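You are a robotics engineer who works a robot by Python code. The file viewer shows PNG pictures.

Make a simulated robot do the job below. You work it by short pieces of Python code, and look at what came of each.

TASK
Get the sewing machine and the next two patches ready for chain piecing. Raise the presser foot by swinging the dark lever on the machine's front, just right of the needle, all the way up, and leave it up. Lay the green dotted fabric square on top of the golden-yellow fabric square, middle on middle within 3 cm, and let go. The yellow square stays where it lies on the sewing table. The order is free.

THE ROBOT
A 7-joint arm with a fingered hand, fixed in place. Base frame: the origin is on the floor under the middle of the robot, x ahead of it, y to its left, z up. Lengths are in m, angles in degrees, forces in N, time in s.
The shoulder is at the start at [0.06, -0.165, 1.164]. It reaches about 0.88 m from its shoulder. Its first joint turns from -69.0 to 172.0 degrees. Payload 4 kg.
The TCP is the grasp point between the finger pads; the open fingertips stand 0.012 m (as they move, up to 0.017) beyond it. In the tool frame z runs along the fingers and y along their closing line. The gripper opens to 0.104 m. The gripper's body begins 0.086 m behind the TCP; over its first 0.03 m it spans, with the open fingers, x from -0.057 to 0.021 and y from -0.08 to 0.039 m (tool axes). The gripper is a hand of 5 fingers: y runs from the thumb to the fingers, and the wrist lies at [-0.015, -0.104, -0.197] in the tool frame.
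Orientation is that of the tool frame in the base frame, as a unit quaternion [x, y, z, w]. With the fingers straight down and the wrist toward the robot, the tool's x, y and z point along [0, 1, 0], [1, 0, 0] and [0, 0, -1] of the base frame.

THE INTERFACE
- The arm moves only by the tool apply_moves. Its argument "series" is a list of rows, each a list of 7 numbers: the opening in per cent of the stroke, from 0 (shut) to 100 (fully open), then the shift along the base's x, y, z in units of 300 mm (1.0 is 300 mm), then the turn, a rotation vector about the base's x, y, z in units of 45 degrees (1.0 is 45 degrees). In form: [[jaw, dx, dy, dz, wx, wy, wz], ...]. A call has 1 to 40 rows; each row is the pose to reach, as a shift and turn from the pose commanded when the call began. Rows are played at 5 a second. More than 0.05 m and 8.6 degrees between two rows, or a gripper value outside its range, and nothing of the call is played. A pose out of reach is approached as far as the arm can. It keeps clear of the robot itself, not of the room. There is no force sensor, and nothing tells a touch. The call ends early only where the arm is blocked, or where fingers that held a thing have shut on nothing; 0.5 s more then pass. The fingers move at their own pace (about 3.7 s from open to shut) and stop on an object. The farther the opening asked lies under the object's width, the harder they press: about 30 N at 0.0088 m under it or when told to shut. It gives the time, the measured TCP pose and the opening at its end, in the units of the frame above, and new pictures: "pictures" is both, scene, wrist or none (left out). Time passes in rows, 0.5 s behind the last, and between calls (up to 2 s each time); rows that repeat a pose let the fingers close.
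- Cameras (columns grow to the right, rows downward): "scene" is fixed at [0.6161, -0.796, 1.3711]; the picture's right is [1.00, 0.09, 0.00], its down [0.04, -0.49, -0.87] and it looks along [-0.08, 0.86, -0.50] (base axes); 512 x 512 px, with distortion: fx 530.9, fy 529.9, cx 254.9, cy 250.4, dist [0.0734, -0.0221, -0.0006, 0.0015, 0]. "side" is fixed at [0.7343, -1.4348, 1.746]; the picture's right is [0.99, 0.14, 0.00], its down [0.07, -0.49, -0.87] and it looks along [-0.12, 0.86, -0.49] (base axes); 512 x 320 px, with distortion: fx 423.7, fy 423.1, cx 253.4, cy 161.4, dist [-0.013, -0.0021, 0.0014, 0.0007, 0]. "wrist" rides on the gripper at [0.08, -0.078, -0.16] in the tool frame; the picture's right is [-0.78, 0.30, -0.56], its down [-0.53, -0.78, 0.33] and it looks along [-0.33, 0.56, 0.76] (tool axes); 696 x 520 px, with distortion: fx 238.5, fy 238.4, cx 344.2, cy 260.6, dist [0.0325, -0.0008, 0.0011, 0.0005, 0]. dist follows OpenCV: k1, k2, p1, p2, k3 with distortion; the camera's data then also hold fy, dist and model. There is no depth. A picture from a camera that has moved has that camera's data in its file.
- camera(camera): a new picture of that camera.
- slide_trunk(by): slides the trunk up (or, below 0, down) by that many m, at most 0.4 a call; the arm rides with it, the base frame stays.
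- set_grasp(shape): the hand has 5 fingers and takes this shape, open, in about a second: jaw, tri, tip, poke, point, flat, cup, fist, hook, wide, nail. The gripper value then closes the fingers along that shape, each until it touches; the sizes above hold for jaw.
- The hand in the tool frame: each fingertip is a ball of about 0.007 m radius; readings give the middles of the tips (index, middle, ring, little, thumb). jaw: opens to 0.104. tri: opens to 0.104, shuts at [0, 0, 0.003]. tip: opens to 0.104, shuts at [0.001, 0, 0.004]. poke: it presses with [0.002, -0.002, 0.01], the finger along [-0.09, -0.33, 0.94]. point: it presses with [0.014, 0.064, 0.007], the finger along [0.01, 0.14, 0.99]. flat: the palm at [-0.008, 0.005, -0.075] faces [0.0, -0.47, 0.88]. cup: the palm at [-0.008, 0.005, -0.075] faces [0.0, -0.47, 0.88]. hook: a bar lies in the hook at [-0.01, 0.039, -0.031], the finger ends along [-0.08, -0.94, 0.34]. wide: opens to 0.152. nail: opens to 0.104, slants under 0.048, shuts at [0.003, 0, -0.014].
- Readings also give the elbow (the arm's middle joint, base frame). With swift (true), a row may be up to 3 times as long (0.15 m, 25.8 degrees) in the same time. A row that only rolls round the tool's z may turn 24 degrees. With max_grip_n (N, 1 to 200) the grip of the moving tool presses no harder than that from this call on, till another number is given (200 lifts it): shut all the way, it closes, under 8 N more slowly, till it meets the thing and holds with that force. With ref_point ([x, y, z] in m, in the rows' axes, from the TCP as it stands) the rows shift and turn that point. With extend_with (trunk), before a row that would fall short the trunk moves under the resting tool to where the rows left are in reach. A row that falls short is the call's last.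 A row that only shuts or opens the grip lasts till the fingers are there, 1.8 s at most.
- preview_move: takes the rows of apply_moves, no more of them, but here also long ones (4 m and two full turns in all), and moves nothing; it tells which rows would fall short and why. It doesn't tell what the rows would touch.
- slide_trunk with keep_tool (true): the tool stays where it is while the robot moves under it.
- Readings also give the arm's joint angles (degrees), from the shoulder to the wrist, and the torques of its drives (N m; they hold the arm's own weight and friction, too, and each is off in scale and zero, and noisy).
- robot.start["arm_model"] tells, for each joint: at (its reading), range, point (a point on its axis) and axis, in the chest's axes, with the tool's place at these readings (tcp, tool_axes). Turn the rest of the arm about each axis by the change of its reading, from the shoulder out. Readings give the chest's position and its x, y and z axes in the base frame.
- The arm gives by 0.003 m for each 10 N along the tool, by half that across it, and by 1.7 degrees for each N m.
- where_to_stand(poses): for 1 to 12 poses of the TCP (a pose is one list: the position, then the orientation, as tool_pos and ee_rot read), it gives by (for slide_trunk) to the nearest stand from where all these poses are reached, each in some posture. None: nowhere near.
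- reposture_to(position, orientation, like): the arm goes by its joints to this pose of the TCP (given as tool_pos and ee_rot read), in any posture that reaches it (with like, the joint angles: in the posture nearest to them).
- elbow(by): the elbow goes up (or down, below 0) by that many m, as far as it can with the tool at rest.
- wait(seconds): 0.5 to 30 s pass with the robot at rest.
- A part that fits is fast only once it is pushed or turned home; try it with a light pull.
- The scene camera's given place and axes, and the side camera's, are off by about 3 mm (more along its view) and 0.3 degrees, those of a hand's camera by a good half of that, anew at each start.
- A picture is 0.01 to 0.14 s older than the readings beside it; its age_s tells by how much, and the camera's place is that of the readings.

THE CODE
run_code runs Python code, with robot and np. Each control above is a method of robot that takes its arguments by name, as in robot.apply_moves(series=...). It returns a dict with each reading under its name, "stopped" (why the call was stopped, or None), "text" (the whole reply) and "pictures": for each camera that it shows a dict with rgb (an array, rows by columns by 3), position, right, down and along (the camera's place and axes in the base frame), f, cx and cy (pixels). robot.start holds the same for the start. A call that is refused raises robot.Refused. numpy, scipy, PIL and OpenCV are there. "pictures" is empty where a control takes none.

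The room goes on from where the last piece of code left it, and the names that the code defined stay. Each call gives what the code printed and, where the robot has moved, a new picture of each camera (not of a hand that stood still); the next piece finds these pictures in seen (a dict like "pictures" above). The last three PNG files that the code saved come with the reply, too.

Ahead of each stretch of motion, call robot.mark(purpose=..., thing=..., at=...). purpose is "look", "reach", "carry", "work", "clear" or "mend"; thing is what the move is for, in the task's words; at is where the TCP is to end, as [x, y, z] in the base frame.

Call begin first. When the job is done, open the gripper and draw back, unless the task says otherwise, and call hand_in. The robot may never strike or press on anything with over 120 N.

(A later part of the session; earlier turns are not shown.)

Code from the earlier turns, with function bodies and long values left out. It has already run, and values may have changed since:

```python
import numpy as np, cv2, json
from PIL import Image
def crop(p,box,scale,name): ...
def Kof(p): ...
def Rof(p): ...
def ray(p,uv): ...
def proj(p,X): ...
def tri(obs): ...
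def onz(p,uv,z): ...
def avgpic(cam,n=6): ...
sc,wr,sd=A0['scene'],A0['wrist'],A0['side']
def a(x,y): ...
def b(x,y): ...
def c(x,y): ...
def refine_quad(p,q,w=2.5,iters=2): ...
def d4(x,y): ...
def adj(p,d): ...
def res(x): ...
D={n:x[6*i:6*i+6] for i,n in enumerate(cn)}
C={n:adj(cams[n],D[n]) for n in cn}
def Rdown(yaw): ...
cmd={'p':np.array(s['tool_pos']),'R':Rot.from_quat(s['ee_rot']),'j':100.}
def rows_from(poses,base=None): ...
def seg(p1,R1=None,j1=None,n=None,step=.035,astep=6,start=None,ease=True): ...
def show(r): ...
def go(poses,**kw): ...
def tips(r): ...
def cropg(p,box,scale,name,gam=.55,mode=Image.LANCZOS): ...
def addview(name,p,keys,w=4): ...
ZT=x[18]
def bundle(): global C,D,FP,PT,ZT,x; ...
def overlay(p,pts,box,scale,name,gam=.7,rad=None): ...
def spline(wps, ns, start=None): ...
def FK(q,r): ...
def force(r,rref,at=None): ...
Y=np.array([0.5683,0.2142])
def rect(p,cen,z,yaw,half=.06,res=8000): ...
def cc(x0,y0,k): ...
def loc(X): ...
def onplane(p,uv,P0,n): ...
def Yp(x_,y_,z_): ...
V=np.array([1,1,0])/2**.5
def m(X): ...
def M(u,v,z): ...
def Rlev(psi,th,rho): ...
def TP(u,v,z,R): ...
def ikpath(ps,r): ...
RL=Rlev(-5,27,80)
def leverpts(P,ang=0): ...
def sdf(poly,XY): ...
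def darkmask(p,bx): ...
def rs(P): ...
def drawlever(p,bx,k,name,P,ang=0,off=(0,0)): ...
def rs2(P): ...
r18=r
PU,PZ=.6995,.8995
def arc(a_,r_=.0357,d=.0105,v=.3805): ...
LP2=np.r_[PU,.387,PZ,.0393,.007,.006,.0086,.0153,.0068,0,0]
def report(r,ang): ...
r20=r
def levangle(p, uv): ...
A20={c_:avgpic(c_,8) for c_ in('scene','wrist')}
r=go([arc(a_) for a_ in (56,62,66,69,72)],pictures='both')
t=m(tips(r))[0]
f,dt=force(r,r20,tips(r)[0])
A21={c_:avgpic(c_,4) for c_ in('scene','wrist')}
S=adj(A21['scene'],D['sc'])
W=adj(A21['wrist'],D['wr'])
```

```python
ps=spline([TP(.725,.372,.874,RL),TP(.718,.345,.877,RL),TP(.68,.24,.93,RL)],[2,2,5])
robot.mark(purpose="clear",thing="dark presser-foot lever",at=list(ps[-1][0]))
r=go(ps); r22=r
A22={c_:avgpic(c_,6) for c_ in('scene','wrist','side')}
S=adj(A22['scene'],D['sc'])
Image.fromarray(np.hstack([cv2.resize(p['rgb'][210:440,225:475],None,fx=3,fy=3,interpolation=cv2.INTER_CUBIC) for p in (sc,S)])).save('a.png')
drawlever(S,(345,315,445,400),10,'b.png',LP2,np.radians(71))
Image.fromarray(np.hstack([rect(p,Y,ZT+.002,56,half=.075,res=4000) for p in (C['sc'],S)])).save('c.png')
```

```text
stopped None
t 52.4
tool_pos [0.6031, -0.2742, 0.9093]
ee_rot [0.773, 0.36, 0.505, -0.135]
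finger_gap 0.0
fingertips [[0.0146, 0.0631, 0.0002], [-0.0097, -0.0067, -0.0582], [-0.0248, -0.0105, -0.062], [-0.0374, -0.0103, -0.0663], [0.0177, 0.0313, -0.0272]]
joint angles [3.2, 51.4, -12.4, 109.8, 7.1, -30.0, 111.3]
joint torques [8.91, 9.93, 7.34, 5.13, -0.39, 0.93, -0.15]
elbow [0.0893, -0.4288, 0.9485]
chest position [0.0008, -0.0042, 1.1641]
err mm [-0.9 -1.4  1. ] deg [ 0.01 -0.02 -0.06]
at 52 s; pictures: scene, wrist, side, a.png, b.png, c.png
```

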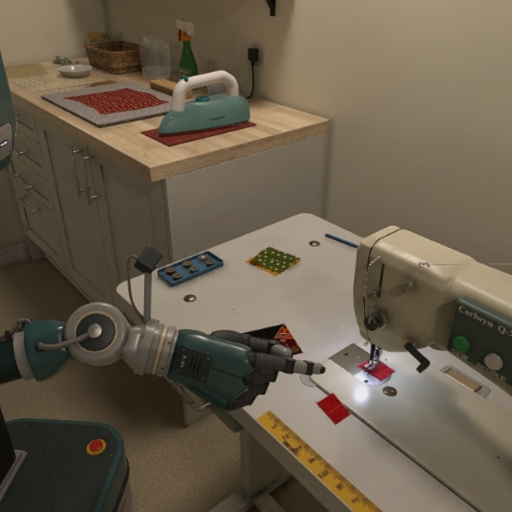

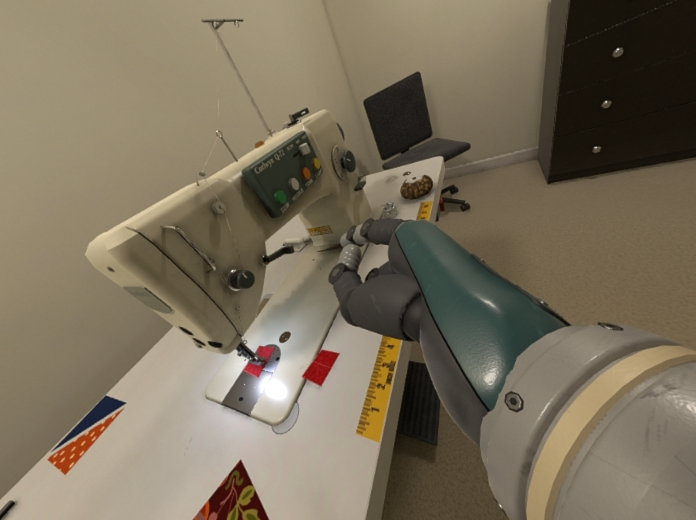

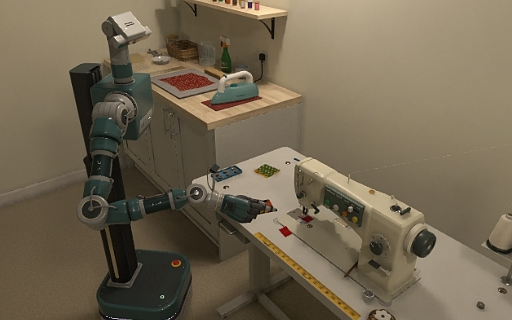

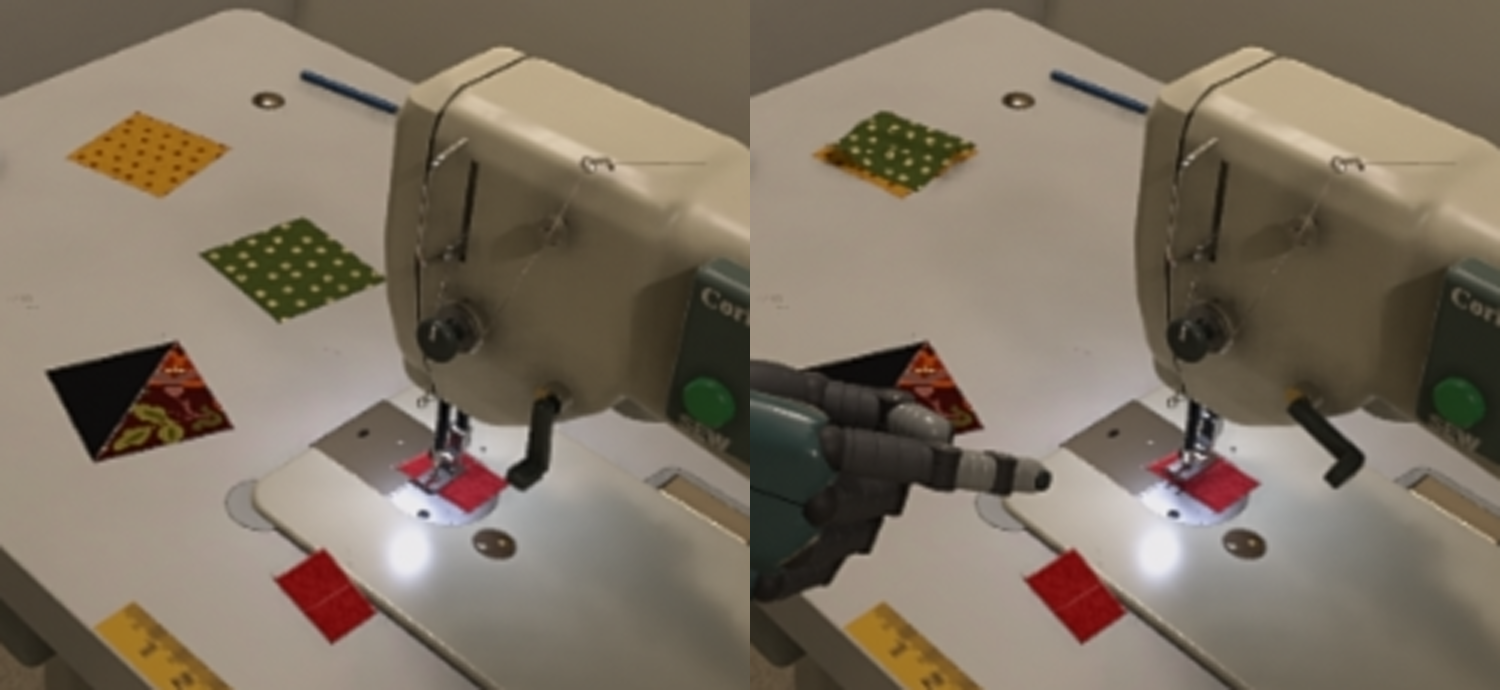

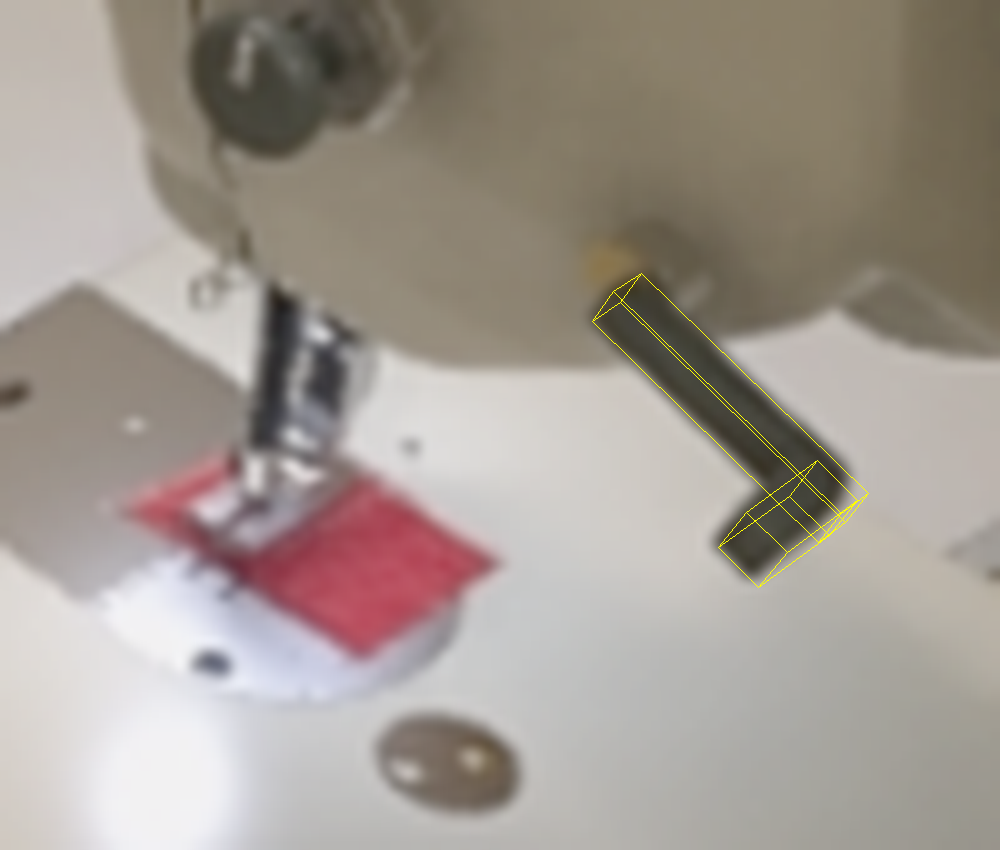

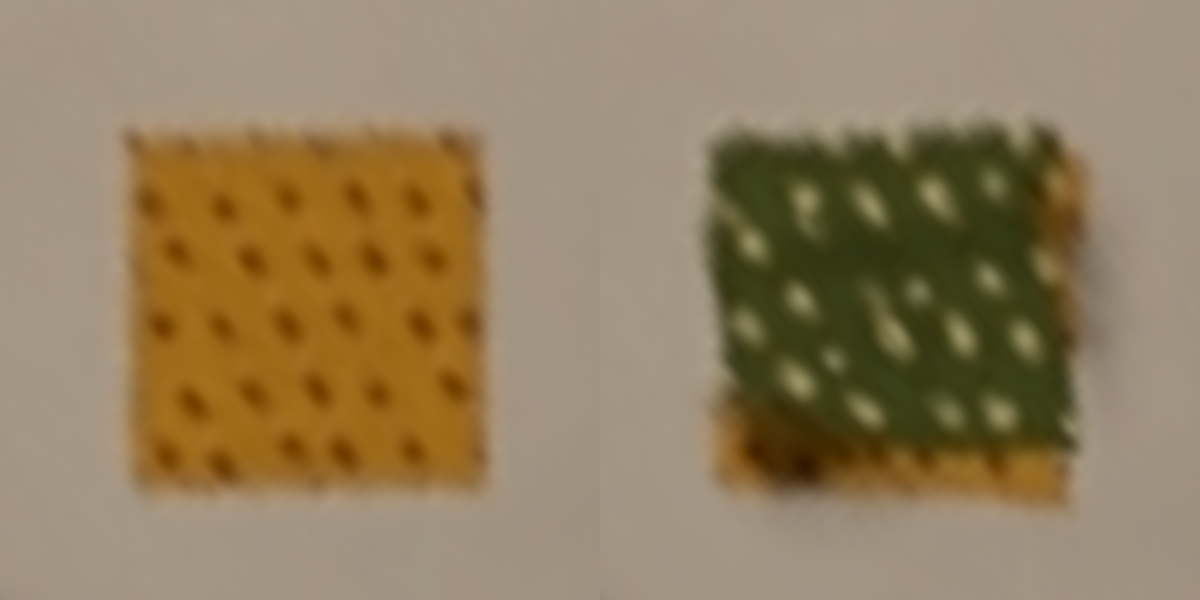

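```python
robot.mark(purpose="clear",thing="dark presser-foot lever",at=list(cmd['p']))
r=robot.set_grasp(shape='jaw'); show(r)
```

```text
stopped None
t 53.3
tool_pos [0.6036, -0.274, 0.9092]
ee_rot [0.771, 0.36, 0.506, -0.136]
finger_gap 0.0948
fingertips [[0.0054, 0.0583, 0.0032], [-0.0105, 0.0495, 0.0047], [-0.027, 0.0538, 0.0011], [-0.043, 0.0467, -0.0144], [0.0005, -0.056, 0.0024]]
joint angles [3.2, 51.4, -12.4, 109.8, 7.1, -29.9, 111.3]
joint torques [8.26, 10.49, 7.81, 5.6, -0.57, 0.8, -0.14]
elbow [0.0906, -0.4283, 0.9506]
chest position [0.0012, -0.0041, 1.1641]
at 53 s; pictures: scene, wrist, side
```

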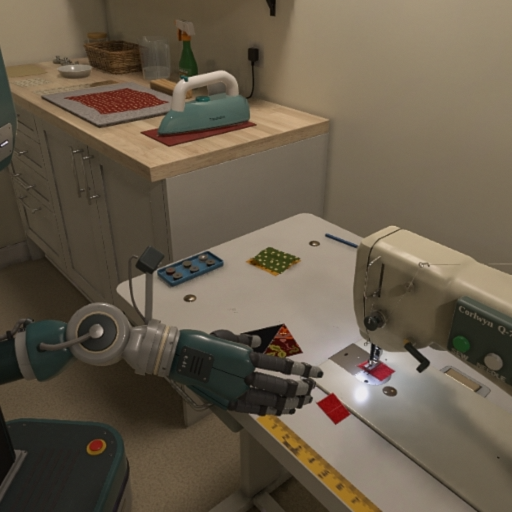

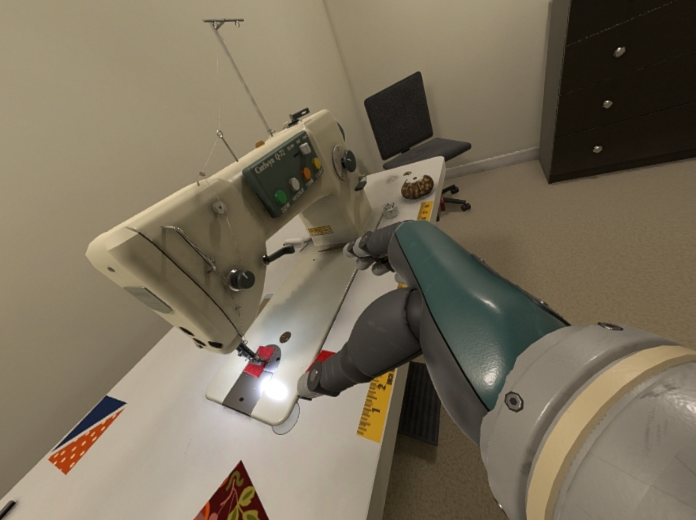

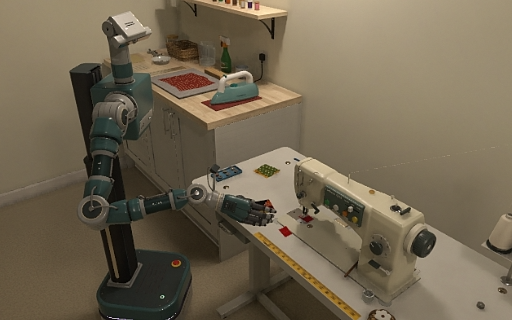

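Request:
hand_in()

```text
Handed in.
```

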